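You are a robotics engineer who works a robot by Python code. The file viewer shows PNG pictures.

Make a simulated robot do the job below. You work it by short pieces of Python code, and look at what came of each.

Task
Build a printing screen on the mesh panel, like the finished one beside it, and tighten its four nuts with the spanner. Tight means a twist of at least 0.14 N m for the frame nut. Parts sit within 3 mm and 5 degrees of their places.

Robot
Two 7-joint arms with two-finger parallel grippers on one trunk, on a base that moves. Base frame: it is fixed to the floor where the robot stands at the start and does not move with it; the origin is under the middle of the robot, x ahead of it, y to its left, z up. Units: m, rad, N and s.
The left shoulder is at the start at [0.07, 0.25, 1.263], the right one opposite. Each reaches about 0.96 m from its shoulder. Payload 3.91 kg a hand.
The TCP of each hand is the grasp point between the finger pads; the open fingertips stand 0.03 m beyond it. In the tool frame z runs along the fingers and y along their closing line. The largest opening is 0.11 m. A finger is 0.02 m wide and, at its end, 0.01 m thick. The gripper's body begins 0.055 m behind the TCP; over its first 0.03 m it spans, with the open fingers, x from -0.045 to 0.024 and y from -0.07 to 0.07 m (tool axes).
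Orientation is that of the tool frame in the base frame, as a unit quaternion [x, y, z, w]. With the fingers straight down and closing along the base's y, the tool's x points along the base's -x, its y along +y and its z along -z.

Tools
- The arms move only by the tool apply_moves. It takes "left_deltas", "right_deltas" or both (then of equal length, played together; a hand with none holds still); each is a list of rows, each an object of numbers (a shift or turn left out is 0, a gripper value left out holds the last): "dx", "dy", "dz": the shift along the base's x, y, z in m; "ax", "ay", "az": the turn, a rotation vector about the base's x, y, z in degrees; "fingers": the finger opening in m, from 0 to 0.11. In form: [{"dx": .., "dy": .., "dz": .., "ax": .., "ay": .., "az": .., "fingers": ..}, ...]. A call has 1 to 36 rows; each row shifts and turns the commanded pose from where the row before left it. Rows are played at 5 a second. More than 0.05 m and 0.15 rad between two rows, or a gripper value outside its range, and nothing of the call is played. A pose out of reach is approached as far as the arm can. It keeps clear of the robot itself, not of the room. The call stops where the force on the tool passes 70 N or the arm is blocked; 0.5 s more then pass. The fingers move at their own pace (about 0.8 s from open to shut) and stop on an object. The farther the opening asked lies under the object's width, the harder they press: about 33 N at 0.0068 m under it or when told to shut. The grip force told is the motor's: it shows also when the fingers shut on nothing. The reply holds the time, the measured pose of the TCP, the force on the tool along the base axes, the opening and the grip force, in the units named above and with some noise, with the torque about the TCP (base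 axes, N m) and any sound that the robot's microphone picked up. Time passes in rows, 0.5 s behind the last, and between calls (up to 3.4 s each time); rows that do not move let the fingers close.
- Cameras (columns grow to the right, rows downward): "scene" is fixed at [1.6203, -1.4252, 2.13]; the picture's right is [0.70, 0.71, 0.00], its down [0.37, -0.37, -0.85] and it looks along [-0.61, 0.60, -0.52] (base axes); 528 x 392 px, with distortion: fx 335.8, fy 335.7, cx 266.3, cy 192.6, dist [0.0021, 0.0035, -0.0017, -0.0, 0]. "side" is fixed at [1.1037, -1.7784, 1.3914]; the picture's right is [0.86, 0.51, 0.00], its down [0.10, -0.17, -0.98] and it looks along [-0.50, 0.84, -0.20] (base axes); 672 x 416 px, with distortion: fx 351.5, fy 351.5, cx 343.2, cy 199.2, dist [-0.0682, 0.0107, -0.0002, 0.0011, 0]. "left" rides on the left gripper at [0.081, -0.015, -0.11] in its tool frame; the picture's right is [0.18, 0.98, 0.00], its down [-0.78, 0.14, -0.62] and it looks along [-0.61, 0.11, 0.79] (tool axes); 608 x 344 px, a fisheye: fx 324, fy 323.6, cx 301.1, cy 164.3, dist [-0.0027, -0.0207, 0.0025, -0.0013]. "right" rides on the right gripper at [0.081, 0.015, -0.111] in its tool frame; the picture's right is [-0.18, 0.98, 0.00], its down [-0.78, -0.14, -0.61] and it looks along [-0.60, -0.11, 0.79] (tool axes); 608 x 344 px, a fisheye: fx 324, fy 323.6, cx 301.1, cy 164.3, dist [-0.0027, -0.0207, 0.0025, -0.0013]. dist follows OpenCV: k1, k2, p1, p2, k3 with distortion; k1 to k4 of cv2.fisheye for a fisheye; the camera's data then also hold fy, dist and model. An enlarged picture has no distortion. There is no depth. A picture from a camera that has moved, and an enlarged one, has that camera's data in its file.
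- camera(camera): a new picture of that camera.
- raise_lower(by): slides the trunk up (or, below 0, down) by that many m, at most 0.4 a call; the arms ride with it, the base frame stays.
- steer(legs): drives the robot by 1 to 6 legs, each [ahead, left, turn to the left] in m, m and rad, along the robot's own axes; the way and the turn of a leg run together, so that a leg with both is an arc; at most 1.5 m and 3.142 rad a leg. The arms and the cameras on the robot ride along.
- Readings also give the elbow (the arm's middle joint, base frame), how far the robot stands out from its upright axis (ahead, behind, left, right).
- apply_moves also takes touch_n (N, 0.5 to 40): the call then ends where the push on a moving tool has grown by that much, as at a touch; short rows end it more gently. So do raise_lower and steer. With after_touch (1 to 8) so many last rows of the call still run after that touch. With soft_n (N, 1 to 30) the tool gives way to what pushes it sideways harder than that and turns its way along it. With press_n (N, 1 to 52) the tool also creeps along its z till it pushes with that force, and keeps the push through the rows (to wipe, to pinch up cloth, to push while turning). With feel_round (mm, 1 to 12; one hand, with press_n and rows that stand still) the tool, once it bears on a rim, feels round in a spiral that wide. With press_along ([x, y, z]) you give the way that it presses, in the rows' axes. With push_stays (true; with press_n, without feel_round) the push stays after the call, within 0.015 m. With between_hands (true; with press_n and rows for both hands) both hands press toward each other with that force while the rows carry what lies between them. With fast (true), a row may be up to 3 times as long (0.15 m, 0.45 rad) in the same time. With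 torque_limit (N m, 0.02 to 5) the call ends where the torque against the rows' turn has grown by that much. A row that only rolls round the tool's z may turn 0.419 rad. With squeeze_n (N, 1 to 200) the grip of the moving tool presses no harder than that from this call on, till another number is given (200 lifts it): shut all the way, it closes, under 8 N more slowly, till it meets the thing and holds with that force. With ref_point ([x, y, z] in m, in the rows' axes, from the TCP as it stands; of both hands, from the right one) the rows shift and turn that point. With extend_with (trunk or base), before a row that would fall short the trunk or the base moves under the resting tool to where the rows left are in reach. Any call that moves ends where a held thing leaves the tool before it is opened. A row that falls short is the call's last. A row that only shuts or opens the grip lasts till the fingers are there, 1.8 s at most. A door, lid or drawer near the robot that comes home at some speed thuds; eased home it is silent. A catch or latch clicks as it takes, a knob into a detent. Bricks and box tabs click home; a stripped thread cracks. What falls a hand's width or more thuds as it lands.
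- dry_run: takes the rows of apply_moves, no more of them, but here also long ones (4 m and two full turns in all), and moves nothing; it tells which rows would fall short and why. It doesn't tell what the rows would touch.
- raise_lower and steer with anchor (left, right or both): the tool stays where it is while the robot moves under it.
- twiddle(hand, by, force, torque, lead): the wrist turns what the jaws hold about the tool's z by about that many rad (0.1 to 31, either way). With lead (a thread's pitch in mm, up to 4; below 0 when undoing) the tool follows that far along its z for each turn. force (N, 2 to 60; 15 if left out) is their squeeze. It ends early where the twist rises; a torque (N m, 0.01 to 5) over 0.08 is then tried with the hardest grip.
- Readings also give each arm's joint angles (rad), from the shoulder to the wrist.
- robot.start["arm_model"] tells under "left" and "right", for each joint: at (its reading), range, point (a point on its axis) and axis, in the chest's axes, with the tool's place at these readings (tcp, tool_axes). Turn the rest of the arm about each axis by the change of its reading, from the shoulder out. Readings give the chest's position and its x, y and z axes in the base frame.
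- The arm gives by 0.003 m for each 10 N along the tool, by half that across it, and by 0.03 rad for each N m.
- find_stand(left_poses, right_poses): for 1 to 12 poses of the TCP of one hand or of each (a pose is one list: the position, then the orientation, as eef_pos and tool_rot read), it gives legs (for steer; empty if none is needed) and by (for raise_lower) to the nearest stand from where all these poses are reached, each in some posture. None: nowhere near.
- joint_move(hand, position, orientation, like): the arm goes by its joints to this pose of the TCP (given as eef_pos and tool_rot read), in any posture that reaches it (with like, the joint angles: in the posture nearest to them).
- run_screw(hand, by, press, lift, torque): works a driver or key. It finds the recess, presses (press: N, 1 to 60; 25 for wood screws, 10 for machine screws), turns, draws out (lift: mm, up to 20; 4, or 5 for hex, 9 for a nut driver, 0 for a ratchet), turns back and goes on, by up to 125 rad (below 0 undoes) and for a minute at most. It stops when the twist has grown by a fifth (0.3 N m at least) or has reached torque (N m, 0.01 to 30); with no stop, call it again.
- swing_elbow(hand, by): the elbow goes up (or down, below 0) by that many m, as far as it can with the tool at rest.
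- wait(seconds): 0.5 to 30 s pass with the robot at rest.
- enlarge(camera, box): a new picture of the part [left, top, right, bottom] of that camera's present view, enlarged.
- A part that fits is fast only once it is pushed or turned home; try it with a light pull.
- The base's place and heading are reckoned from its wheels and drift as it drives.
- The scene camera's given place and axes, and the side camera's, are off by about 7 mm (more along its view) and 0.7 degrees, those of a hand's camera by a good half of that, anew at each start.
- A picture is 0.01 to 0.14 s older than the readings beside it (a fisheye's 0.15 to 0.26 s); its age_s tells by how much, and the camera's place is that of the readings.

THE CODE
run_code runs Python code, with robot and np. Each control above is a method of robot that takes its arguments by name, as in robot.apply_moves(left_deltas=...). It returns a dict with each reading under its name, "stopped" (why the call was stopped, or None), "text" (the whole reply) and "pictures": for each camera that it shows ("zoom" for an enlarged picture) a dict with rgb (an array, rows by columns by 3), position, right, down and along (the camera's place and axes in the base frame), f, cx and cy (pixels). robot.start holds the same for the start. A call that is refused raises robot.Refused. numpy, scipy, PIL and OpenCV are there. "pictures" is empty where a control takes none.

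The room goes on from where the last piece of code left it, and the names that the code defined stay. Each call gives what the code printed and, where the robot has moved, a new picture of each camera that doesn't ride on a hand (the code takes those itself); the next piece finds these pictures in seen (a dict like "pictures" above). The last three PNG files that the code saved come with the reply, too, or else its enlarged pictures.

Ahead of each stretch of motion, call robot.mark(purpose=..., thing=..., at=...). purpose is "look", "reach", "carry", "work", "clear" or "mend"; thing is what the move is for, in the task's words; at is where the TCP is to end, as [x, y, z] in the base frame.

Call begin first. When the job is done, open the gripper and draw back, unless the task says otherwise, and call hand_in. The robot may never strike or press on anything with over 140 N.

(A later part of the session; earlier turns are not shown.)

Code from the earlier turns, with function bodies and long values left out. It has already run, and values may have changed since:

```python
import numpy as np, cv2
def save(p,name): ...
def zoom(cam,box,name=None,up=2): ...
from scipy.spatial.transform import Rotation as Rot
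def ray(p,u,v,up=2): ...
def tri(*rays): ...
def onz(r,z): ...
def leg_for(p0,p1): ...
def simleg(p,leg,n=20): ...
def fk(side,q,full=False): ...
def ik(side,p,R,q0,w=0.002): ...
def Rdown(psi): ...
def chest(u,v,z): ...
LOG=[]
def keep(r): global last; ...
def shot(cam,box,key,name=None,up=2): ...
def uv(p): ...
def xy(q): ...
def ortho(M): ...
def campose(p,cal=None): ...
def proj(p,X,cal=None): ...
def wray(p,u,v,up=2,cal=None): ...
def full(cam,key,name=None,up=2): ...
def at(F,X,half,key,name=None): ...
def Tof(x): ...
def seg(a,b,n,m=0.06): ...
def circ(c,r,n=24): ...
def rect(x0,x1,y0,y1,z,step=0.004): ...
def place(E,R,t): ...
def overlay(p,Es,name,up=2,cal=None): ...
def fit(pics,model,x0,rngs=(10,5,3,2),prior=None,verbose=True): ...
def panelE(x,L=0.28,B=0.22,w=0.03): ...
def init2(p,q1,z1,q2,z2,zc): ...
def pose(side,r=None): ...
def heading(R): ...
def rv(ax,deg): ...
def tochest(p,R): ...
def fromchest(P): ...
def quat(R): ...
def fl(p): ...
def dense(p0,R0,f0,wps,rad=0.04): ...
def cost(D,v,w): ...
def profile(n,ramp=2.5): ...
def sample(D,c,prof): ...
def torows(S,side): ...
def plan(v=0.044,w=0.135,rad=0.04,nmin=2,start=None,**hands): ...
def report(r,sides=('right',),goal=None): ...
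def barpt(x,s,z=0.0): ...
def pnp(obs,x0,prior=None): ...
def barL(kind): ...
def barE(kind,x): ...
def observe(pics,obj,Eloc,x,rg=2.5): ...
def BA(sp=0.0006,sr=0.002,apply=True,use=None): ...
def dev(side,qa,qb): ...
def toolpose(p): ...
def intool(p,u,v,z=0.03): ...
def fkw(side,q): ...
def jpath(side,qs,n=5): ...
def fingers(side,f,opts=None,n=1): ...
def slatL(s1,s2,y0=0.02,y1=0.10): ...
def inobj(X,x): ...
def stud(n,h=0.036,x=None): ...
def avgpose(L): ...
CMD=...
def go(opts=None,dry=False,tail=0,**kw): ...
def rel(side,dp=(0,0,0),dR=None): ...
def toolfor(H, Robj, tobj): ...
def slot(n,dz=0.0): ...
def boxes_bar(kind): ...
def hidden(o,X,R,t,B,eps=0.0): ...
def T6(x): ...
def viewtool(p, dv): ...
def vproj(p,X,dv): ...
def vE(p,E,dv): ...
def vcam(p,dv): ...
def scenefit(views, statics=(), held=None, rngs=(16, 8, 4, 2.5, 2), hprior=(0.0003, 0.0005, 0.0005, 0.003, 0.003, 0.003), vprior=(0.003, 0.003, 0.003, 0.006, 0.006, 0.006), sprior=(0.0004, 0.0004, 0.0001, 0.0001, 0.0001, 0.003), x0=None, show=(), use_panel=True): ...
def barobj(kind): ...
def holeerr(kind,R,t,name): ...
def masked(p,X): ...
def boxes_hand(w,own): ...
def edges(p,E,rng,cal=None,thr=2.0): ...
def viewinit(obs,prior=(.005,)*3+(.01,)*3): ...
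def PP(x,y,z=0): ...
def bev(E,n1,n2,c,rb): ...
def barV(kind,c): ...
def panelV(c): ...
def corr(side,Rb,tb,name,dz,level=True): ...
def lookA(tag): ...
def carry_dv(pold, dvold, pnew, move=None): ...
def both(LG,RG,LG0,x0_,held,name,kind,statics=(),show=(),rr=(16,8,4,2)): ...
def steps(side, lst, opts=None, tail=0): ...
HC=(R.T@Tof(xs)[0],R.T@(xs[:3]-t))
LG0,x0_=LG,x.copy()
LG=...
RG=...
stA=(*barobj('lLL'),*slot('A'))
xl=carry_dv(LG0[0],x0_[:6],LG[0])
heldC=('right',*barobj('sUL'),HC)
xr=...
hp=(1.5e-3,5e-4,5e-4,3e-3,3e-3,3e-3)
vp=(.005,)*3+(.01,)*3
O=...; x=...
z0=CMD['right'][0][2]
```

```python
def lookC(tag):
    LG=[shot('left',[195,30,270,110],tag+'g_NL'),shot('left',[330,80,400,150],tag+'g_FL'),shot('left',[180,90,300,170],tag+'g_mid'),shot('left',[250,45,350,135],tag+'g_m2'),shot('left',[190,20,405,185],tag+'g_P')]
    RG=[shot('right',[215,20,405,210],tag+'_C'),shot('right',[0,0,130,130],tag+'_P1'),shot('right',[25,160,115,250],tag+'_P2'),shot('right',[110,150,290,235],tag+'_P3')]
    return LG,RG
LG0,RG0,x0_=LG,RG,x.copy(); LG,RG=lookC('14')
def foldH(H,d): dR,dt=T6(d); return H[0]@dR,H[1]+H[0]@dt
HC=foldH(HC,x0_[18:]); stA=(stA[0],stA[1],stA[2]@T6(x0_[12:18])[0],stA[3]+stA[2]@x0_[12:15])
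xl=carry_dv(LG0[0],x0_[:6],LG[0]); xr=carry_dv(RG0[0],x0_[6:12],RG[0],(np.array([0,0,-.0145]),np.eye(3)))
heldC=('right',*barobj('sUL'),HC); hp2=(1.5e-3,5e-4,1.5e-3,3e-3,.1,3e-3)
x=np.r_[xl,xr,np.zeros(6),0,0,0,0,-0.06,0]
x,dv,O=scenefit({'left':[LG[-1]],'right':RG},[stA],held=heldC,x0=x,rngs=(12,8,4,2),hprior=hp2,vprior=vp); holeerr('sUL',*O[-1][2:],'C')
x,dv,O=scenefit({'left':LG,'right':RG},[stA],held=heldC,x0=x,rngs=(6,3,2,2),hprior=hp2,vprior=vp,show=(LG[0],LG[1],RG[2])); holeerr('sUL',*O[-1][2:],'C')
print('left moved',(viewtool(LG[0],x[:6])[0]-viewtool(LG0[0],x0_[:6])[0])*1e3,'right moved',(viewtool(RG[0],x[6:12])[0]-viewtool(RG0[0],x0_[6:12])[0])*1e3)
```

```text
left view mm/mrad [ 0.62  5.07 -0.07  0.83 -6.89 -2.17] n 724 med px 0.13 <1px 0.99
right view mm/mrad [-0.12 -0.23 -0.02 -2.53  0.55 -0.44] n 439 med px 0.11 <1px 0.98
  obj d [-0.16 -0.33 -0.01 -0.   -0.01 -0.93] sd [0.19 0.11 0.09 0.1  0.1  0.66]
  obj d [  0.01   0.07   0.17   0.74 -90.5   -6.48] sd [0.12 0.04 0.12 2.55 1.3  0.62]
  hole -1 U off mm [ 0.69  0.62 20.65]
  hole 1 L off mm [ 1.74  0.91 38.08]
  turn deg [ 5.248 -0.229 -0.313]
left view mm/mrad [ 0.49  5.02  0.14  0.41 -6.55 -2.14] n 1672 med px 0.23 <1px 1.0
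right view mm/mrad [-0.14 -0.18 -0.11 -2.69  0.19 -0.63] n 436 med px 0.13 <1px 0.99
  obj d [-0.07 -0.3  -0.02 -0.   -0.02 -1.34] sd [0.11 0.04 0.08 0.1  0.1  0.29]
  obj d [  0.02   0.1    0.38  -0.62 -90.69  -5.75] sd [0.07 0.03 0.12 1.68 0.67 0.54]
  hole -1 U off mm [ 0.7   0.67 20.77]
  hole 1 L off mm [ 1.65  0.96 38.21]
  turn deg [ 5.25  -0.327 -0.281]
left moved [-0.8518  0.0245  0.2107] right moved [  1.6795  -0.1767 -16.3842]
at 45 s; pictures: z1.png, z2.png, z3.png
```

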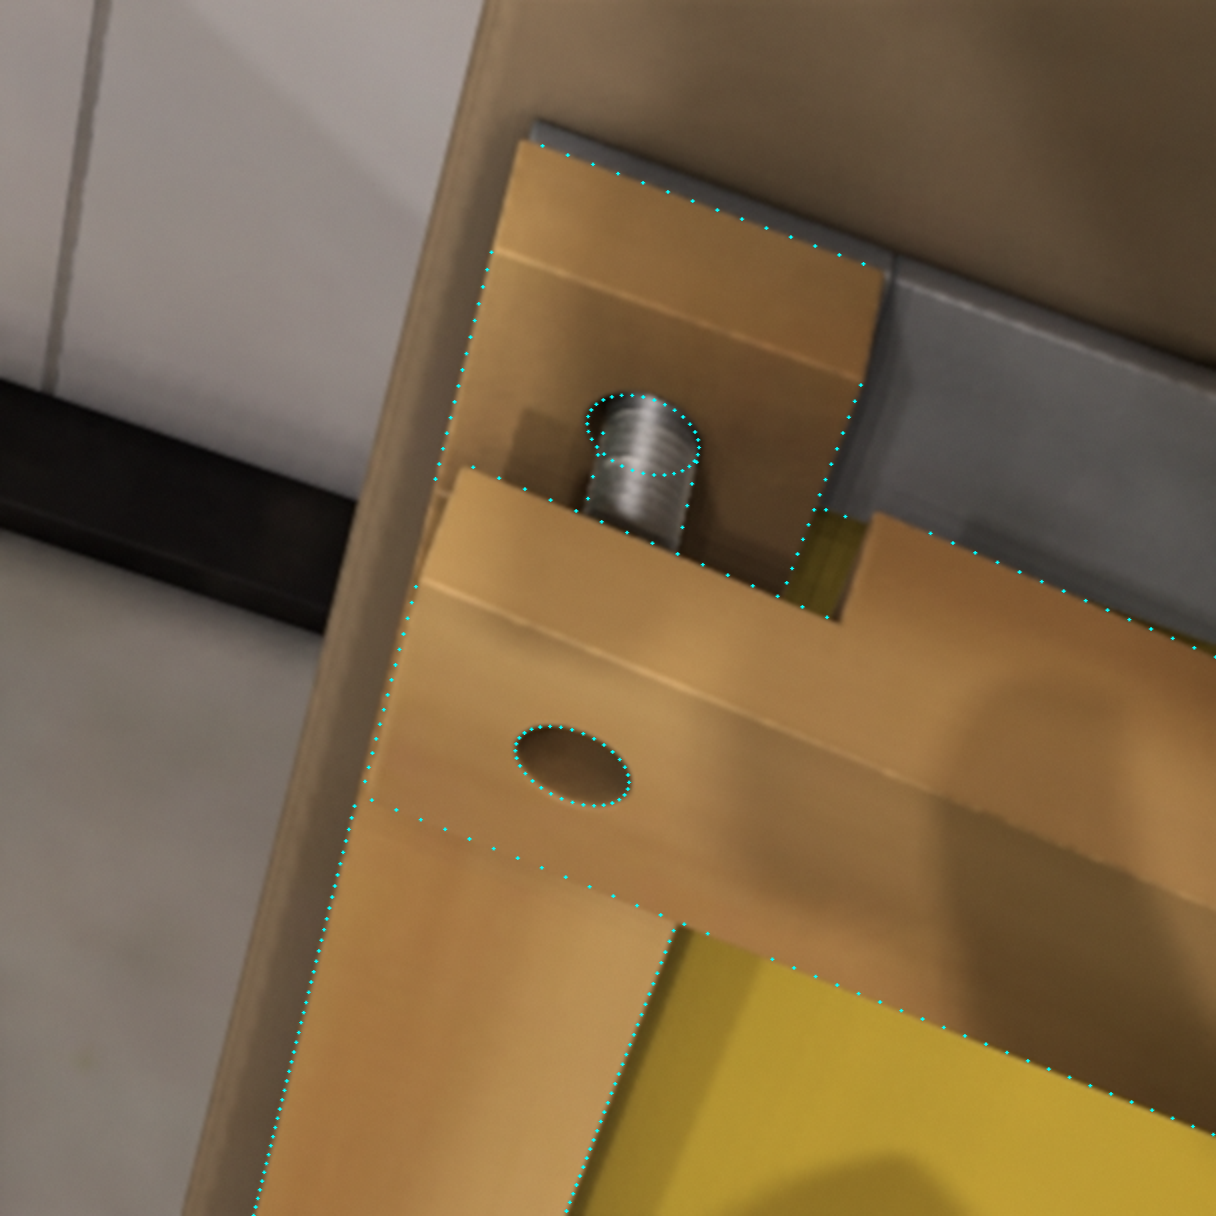

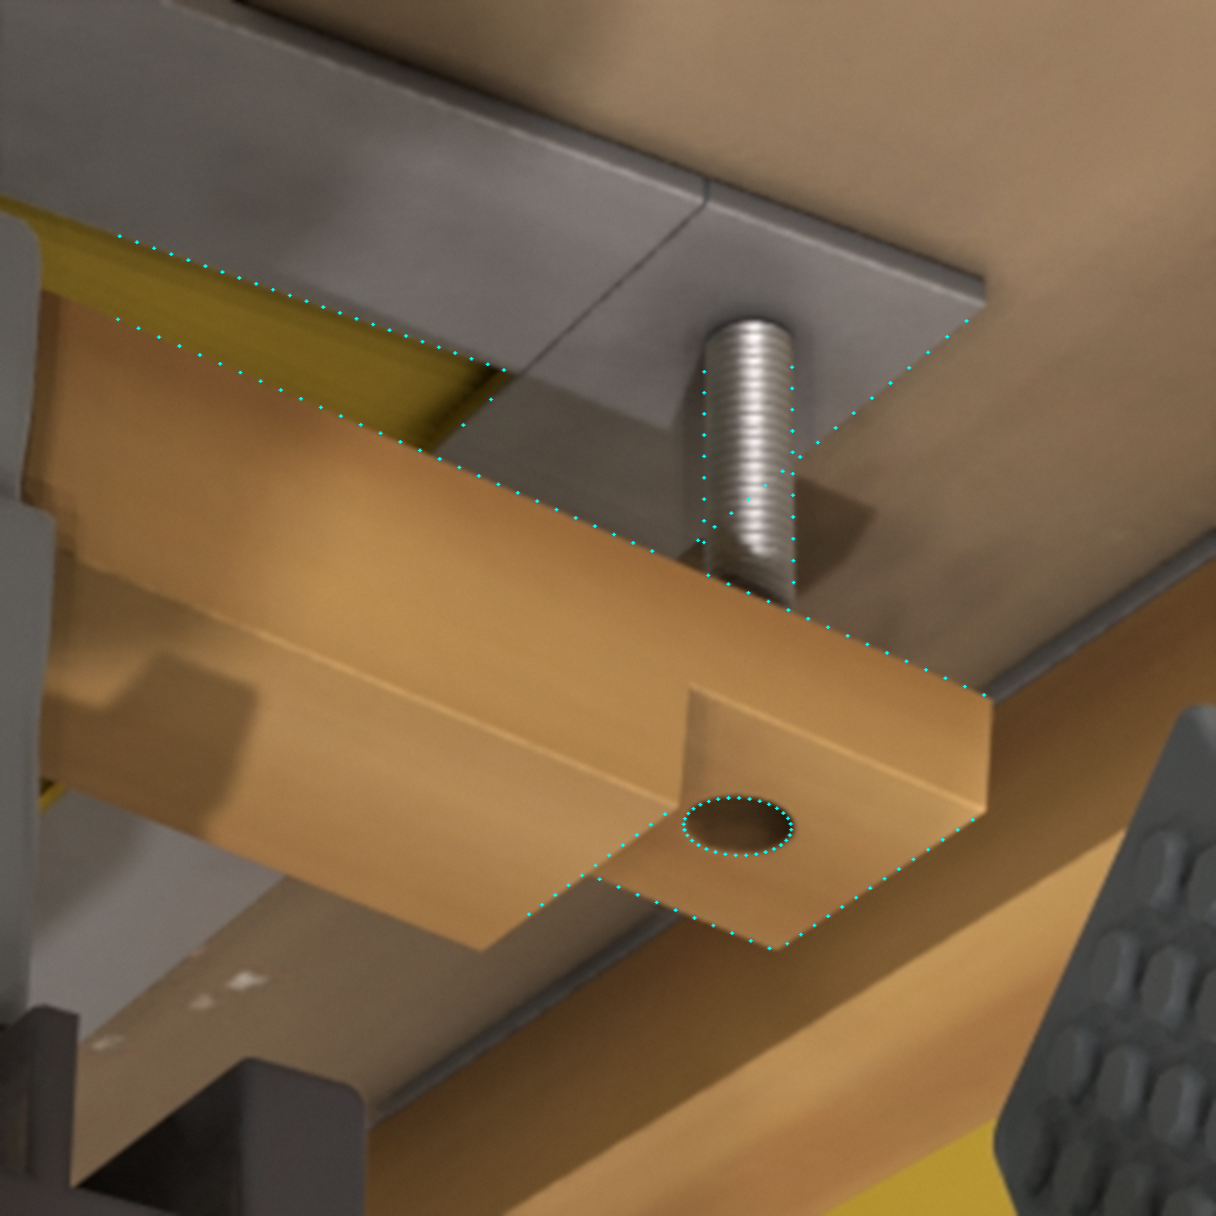

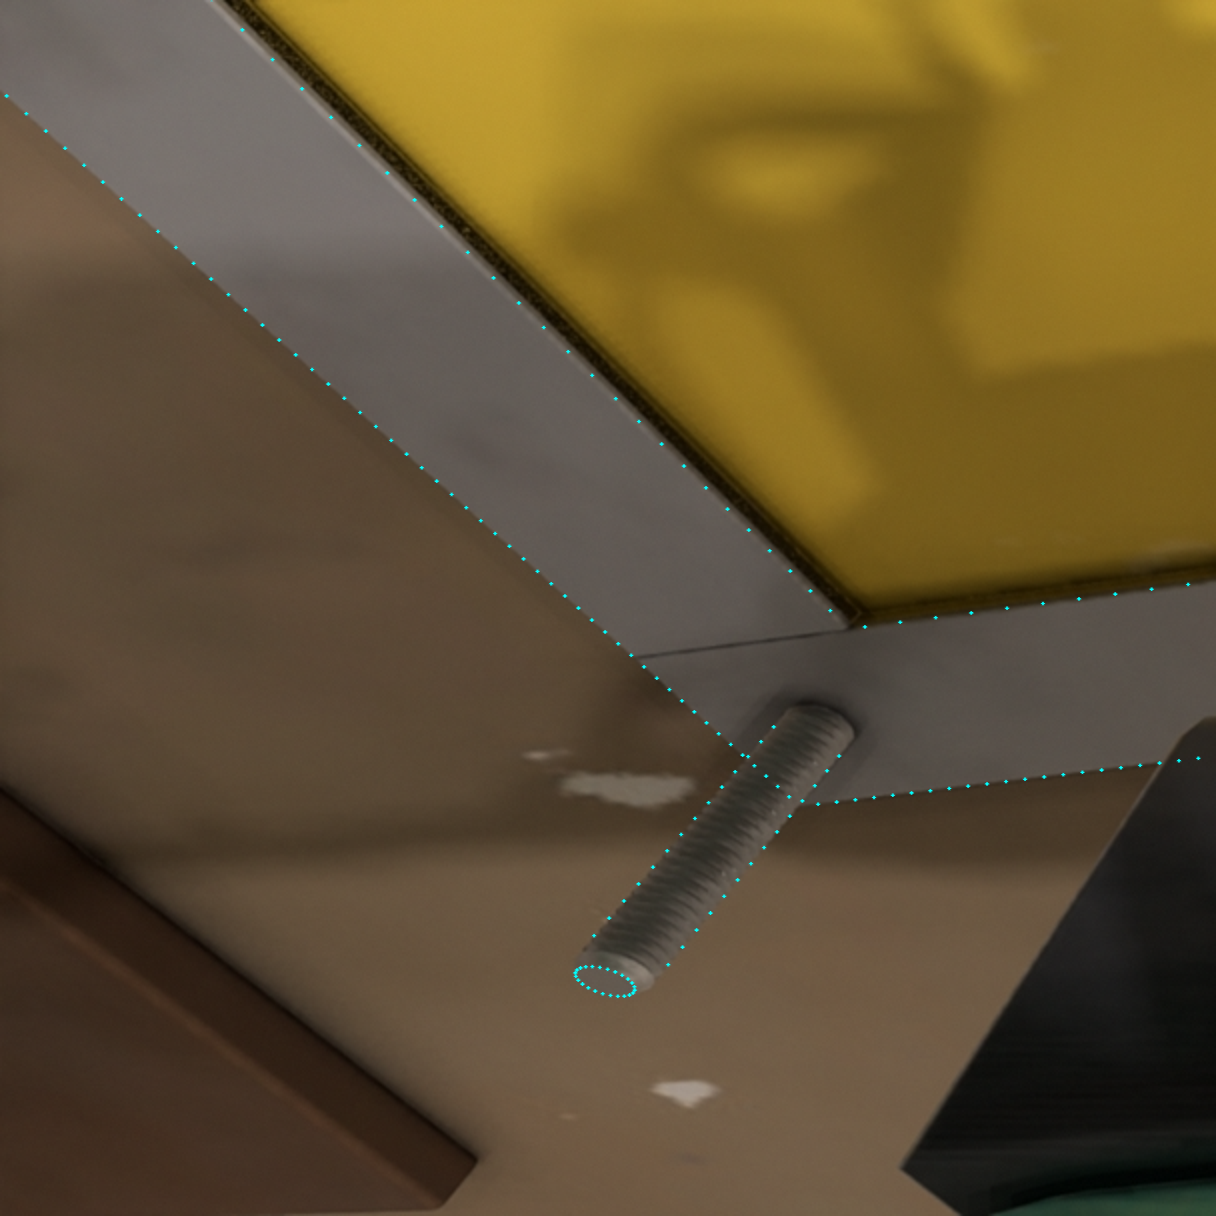

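```python
robot.mark(purpose='mend',thing='first short bar: back hole onto its stud',at=fl(CMD['right'][0]+[-0.0012,-0.0005,-0.03]))
HC=foldH(HC,x[18:]); stA=(stA[0],stA[1],stA[2]@T6(x[12:18])[0],stA[3]+stA[2]@x[12:15]); heldC=('right',*barobj('sUL'),HC)
r=steps('right',[(-.0012,-.0005,0,(0,0.3,0.3))],tail=2)
LG0,RG0,x0_=LG,RG,x.copy(); LG,RG=lookC('15')
x=np.r_[carry_dv(LG0[0],x0_[:6],LG[0]),carry_dv(RG0[0],x0_[6:12],RG[0],(np.array([-.0008,-.0003,0]),np.eye(3))),np.zeros(12)]
hp3=(5e-4,3e-4,5e-4,3e-3,.02,3e-3)
x,dv,O=scenefit({'left':[LG[-1]],'right':RG},[stA],held=heldC,x0=x,rngs=(12,8,4,2),hprior=hp3,vprior=vp)
x,dv,O=scenefit({'left':LG,'right':RG},[stA],held=heldC,x0=x,rngs=(6,3,2,2),hprior=hp3,vprior=vp,show=(LG[1],)); holeerr('sUL',*O[-1][2:],'C')
print('left moved',(viewtool(LG[0],x[:6])[0]-viewtool(LG0[0],x0_[:6])[0])*1e3,'right moved',(viewtool(RG[0],x[6:12])[0]-viewtool(RG0[0],x0_[6:12])[0])*1e3)
```

```text
right [0.6318 0.0719 0.9168] hd -90.02 zax [-0.0012 -0.0084 -1.    ] F [-0.2 -0.4 -0.6] T [-0.02 -0.02 -0.05] w 0.0291 g 33.4  err mm [ 2.8085 -0.0591 -0.6   ] deg [-0.3456  0.1581  0.1118] 
   q [1.309, 0.112, -1.642, 1.497, -1.819, 1.454, -1.721] elb [ 0.9944 -0.0047  1.1542]
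  t 45.3 chest z 1.2618 {'stopped': None, 'left_mean force': [-0.34, 0.18, -0.32], 'right_mean force': [-1.14, -0.19, -0.57], "right joints allow a turn about the tool's z of": [5.061, -1.222]}
left view mm/mrad [ 0.77  5.01 -0.19  2.09 -7.47 -2.22] n 739 med px 0.14 <1px 1.0
right view mm/mrad [ 1.28  1.12 -0.5   0.52 -0.47 -1.  ] n 437 med px 0.14 <1px 0.99
  obj d [-0.01  0.16 -0.01  0.   -0.    1.39] sd [0.19 0.09 0.09 0.1  0.1  0.49]
  obj d [ 0.22 -0.03 -0.18  0.35  1.7  -1.12] sd [0.11 0.04 0.12 2.51 1.26 0.63]
left view mm/mrad [ 0.35  5.17  0.29  1.12 -6.87 -3.03] n 1733 med px 0.21 <1px 0.99
right view mm/mrad [ 0.8   1.22 -0.2  -0.54 -0.51 -2.23] n 438 med px 0.14 <1px 0.99
  obj d [ 0.01  0.05 -0.02 -0.   -0.01  0.02] sd [0.11 0.07 0.08 0.1  0.1  0.36]
  obj d [ 0.14 -0.01 -0.02 -0.73  1.43 -0.47] sd [0.07 0.03 0.11 1.62 0.67 0.57]
  hole -1 U off mm [ 0.8   0.29 21.47]
  hole 1 L off mm [ 0.95  0.62 37.8 ]
  turn deg [ 4.916  0.083 -0.045]
left moved [-0.1728  0.0645  0.1398] right moved [-0.1207 -0.3741  0.1537]
at 45 s; pictures: scene, side, z1.png
```

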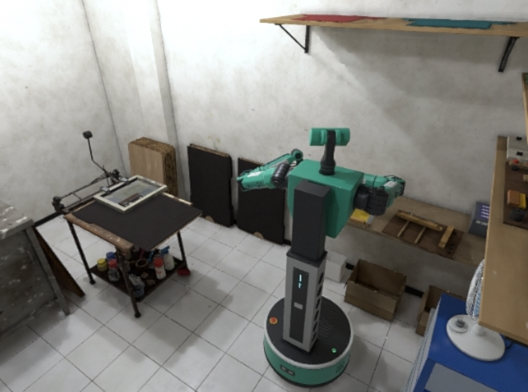

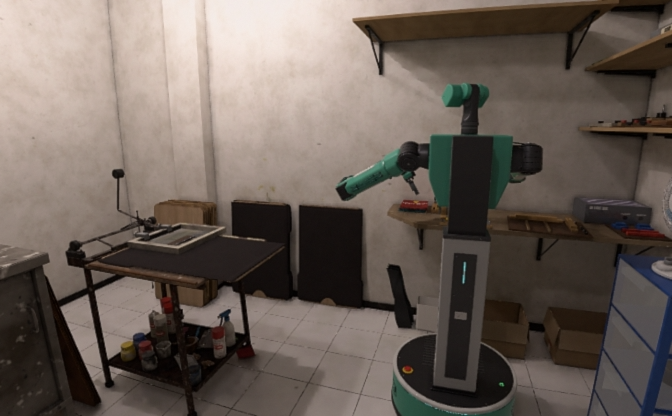

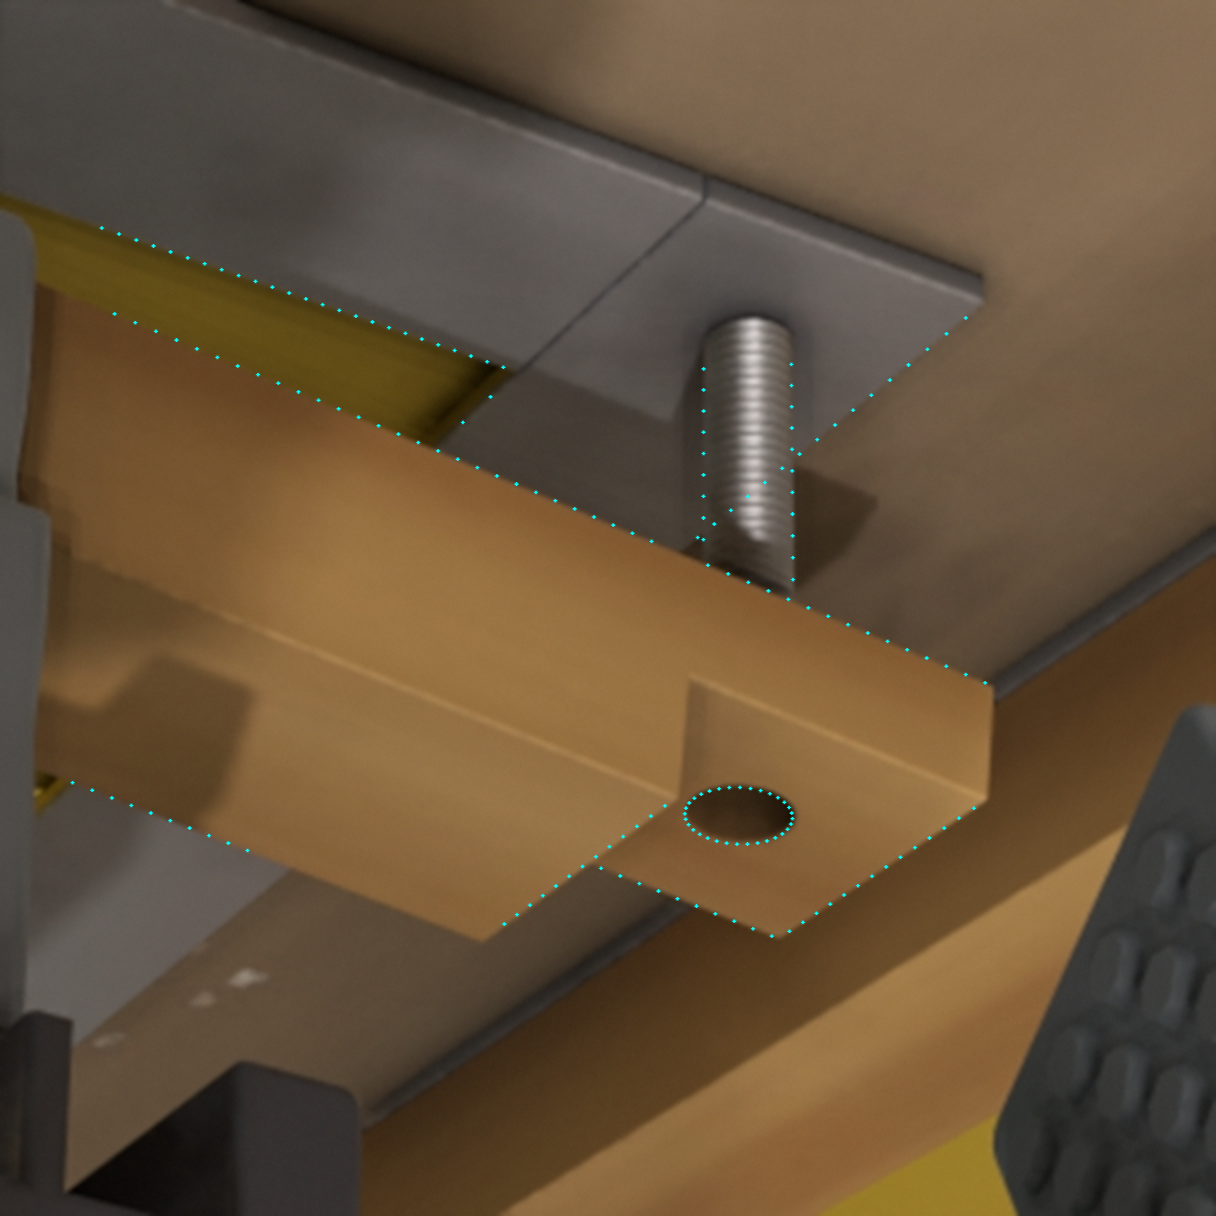

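```python
def pivot(side,tcp,pt,w,extra=(0,0,0)):
    # one step: turn by w (deg, work axes) about the point pt; returns the step and the new TCP
    Q=Rot.from_rotvec(np.radians(w)).as_matrix(); d=Q@(tcp-pt)-(tcp-pt)+np.array(extra); return (d[0],d[1],d[2],tuple(w)),tcp+d
HC=foldH(HC,x[18:]); heldC=('right',*barobj('sUL'),HC)
Rb,tb=O[-1][2:]; pn=Rb@np.array([-.095,0,0.002])+tb; tcp=viewtool(RG[0],dv['right'])[0]; L_=[]
for w_,e_ in ((-0.2,(-.0007,-.0003,0)),(-0.4,(0,0,0)),(-0.4,(0,0,0)),(-0.5,(0,0,0))):
    s,tcp=pivot('right',tcp,pn,(w_,0,0),e_); pn=pn+e_; L_.append(s)
r=steps('right',L_,dict(touch_n=2.5),tail=2)
LG0,RG0,x0_=LG,RG,x.copy(); LG,RG=lookC('16')
mv=pose('right')[0]-pose('right',LOG[-2])[0]; mR=pose('right')[1]@pose('right',LOG[-2])[1].T
x=np.r_[carry_dv(LG0[0],x0_[:6],LG[0]),carry_dv(RG0[0],x0_[6:12],RG[0],(mv,mR)),np.zeros(12)]
x,dv,O=scenefit({'left':[LG[-1]],'right':RG},[stA],held=heldC,x0=x,rngs=(16,12,8,4,2),hprior=hp3,vprior=vp)
x,dv,O=scenefit({'left':LG,'right':RG},[stA],held=heldC,x0=x,rngs=(6,3,2,2),hprior=hp3,vprior=vp,show=(LG[1],LG[0])); holeerr('sUL',*O[-1][2:],'C')
print('left moved',(viewtool(LG[0],x[:6])[0]-viewtool(LG0[0],x0_[:6])[0])*1e3,'right moved',(viewtool(RG[0],x[6:12])[0]-viewtool(RG0[0],x0_[6:12])[0])*1e3)
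```

```text
right [0.6295 0.073  0.913 ] hd -89.95 zax [-0.0026 -0.0396 -0.9992] F [-0.7  0.2 -1.5] T [-0.02 -0.03  0.02] w 0.0291 g 33.1  err mm [ 1.1157  0.6409 -1.8381] deg [-0.6325  0.2469  0.1761] 
   q [1.302, 0.108, -1.635, 1.477, -1.794, 1.457, -1.744] elb [ 0.992  -0.006   1.1544]
  t 47.0 chest z 1.2618 {'stopped': None, 'left_mean force': [0.1, 0.13, -0.05], 'right_mean force': [-0.14, 0.19, -0.52], "right joints allow a turn about the tool's z of": [5.061, -1.222]}
left view mm/mrad [ 0.51  7.85  0.67 -2.13 -6.33 -9.22] n 726 med px 0.13 <1px 1.0
right view mm/mrad [ 0.59  1.7   0.69  0.07 -0.38  1.3 ] n 452 med px 0.2 <1px 0.95
  obj d [ 0.07 -0.03 -0.02 -0.   -0.01 -4.02] sd [0.2  0.05 0.09 0.1  0.1  0.57]
  obj d [ 1.05 -0.1  -0.56 -0.94  1.44 -1.61] sd [0.11 0.04 0.12 2.5  1.32 0.6 ]
left view mm/mrad [ 0.4   6.91  0.52 -0.52 -6.47 -7.21] n 1650 med px 0.22 <1px 1.0
right view mm/mrad [ 0.39  1.72  0.72 -0.2  -0.7   0.94] n 442 med px 0.21 <1px 0.93
  obj d [ 0.01  0.03 -0.05 -0.01 -0.02 -2.19] sd [0.12 0.05 0.08 0.1  0.1  0.5 ]
  obj d [ 0.87 -0.11 -0.54 -2.88  1.08 -1.36] sd [0.08 0.03 0.1  1.63 0.68 0.52]
  hole -1 U off mm [ 0.32  0.39 21.76]
  hole 1 L off mm [ 0.18  0.77 32.72]
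  turn deg [3.303 0.111 0.04 ]
left moved [0.05   1.7435 0.1395] right moved [-0.6748 -0.0272 -1.9782]
at 47 s; pictures: scene, side, z1.png, z2.png
```

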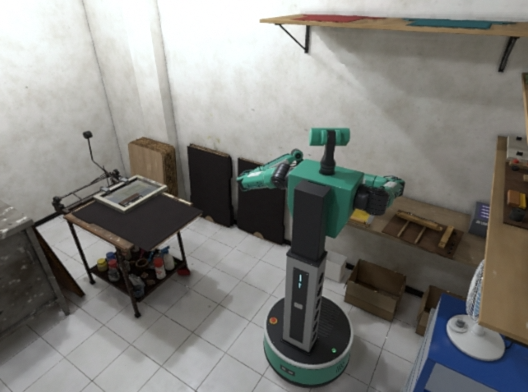

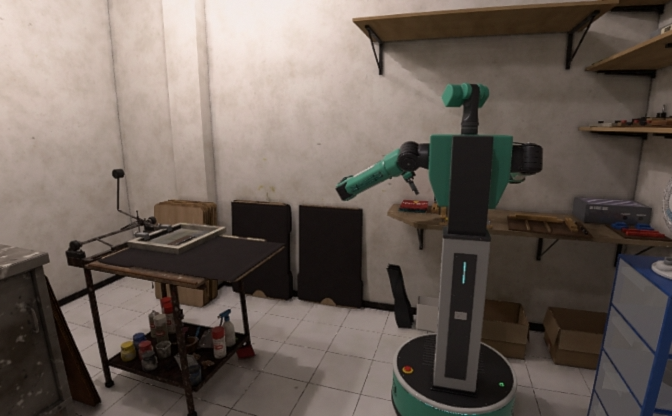

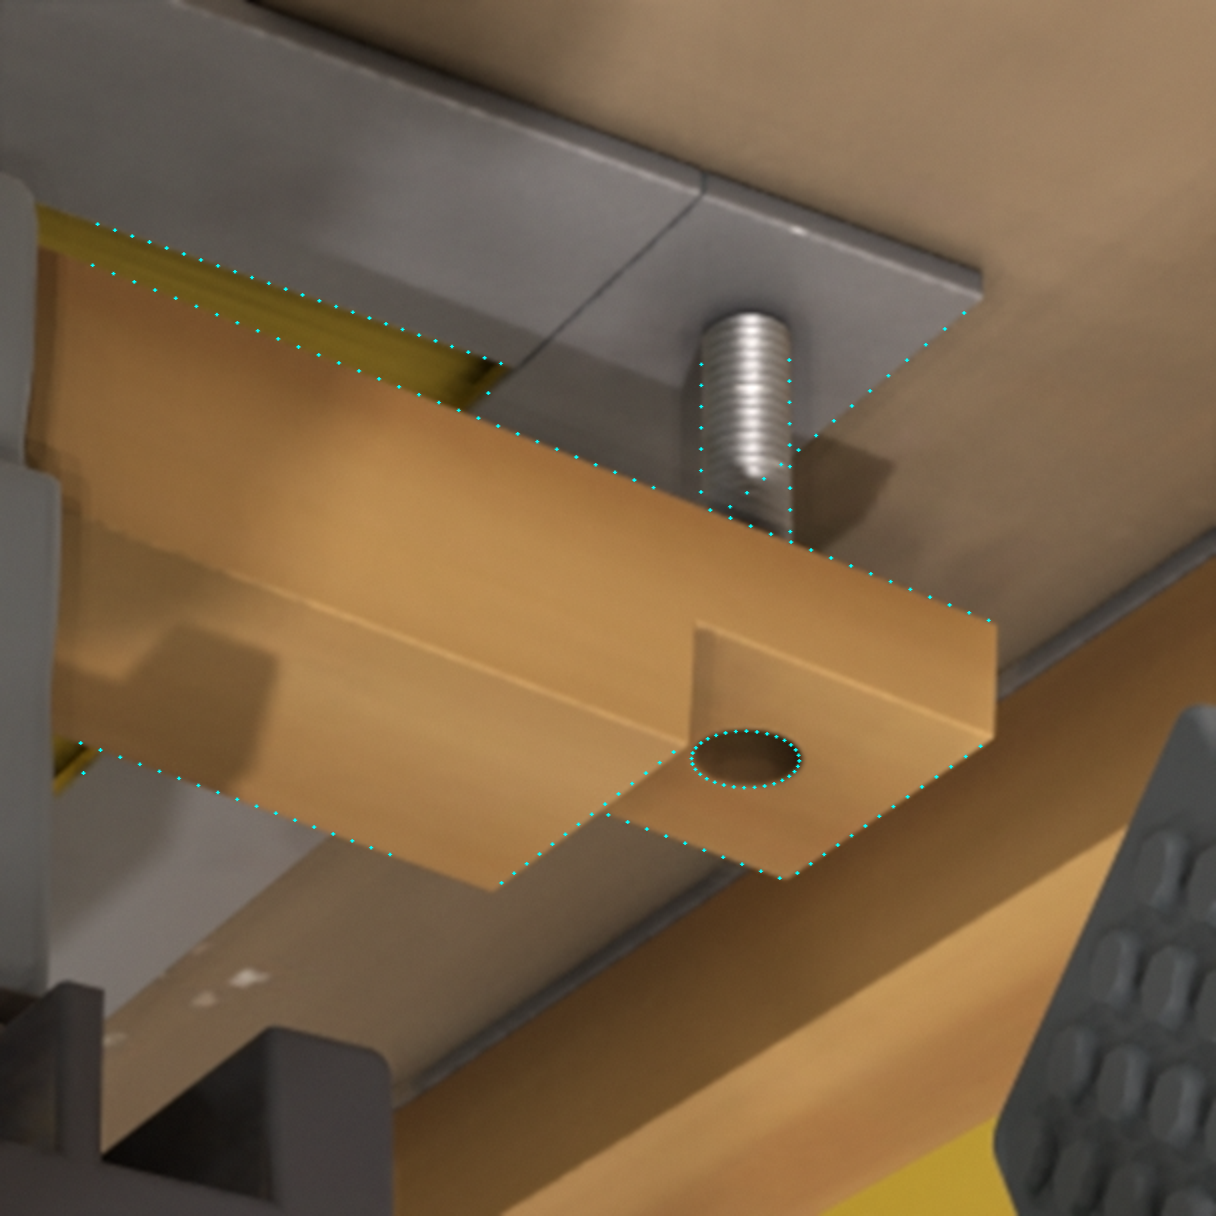

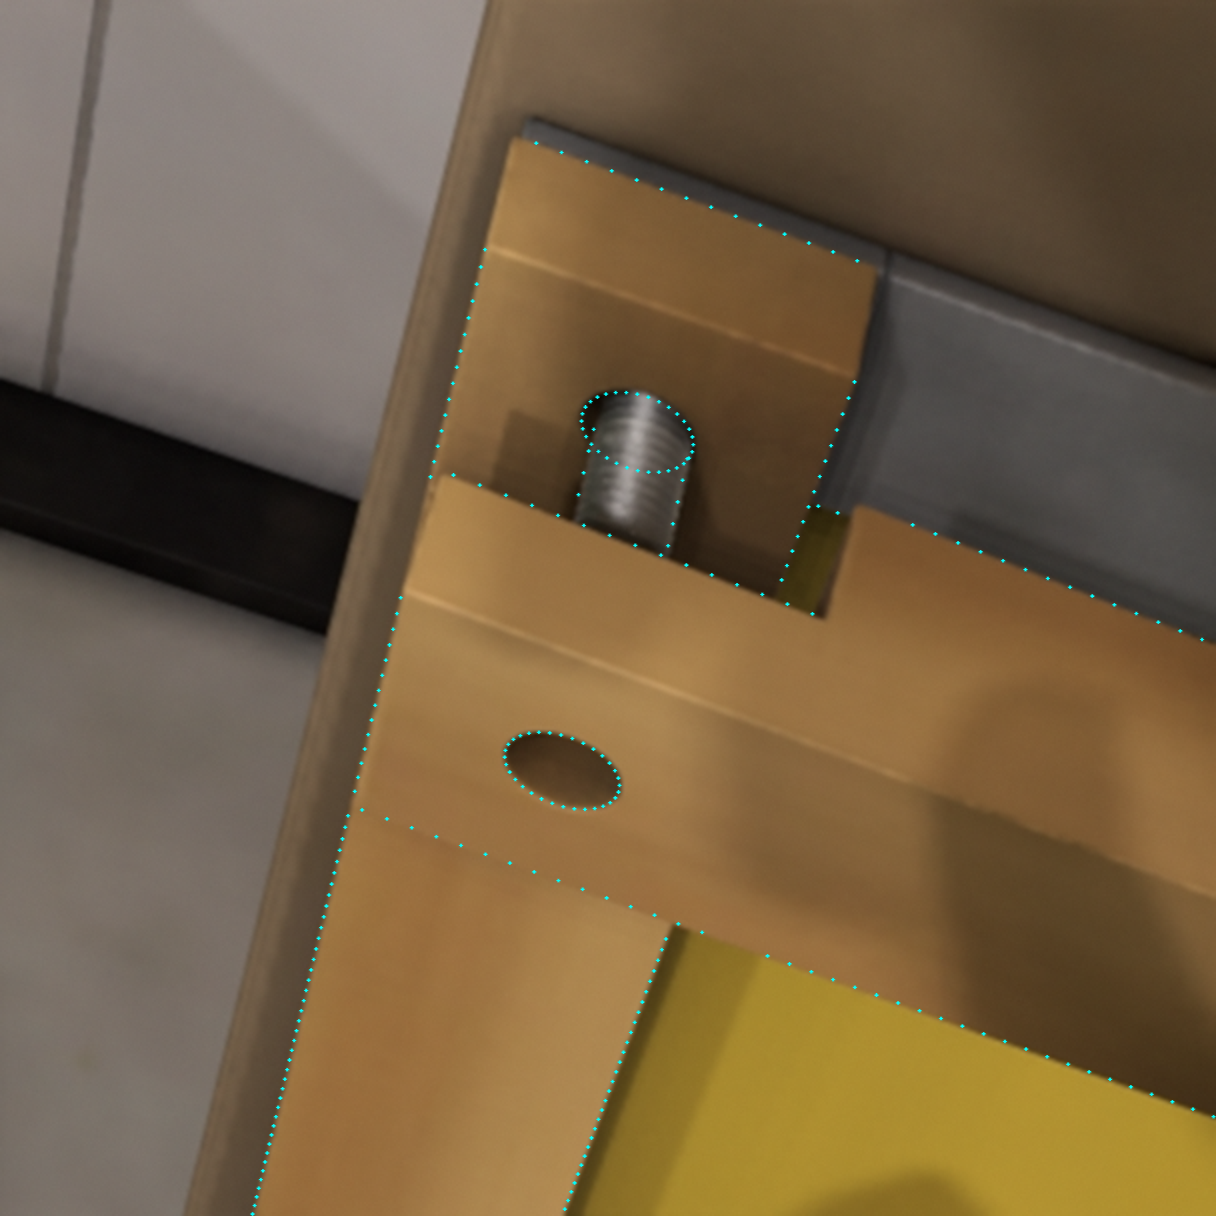

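```python
robot.mark(purpose='carry',thing='first short bar down onto the panel',at=fl(CMD['right'][0]+[-0.001,0,-0.027]))
Rb,tb=O[-1][2:]; pn=Rb@np.array([-.095,0,0.002])+tb; tcp=viewtool(RG[0],dv['right'])[0]; L_=[]
for w_,e_ in ((-0.8,(-.0005,-.0002,0)),(-0.9,(-.0005,0,-.001)),(-0.9,(0,0,-.002)),(-0.7,(0,0,-.003)),(0,(0,0,-.003)),(0,(0,0,-.002)),(0,(0,0,-.002)),(0,(0,0,-.004)),(0,(0,0,-.003)),(0,(0,0,-.002)),(0,(0,0,-.002)),(0,(0,0,-.002))):
    s,tcp=pivot('right',tcp,pn,(w_,0,0),e_); pn=pn+e_; L_.append(s)
z0=CMD['right'][0][2]
r=steps('right',L_,dict(touch_n=5))
print('went down',z0-pose('right')[0][2])
g=shot('left',[195,25,265,105],'17g_NL','z1.png'); g=shot('left',[190,20,405,185],'17g_P','z2.png')
```

```text
right [0.6277 0.073  0.8858] hd -89.77 zax [ 0.0014 -0.0943 -0.9955] F [-0.5  0.4  0. ] T [-0.02  0.01  0.02] w 0.0291 g 32.9  err mm [ 0.371  -0.3862  2.6065] deg [-0.474   0.0446  0.3582] 
   q [1.262, 0.087, -1.646, 1.398, -1.77, 1.442, -1.799] elb [ 0.9848 -0.0117  1.1411]
  t 50.0 chest z 1.2617 {'stopped': "stopped in row 12 (right hand): the force on the tool changed by as much as was asked; the commanded pose now lies on the row's line, as far along as the tool got", "right joints allow a turn about the tool's z of": [5.236, -1.222], 'stopped in row 12 (right hand)': "the force on the tool changed by as much as was asked; the commanded pose now lies on the row's line, as far along as the tool got"}
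went down 0.029038092129184068
at 50 s; pictures: scene, side, z1.png, z2.png
```

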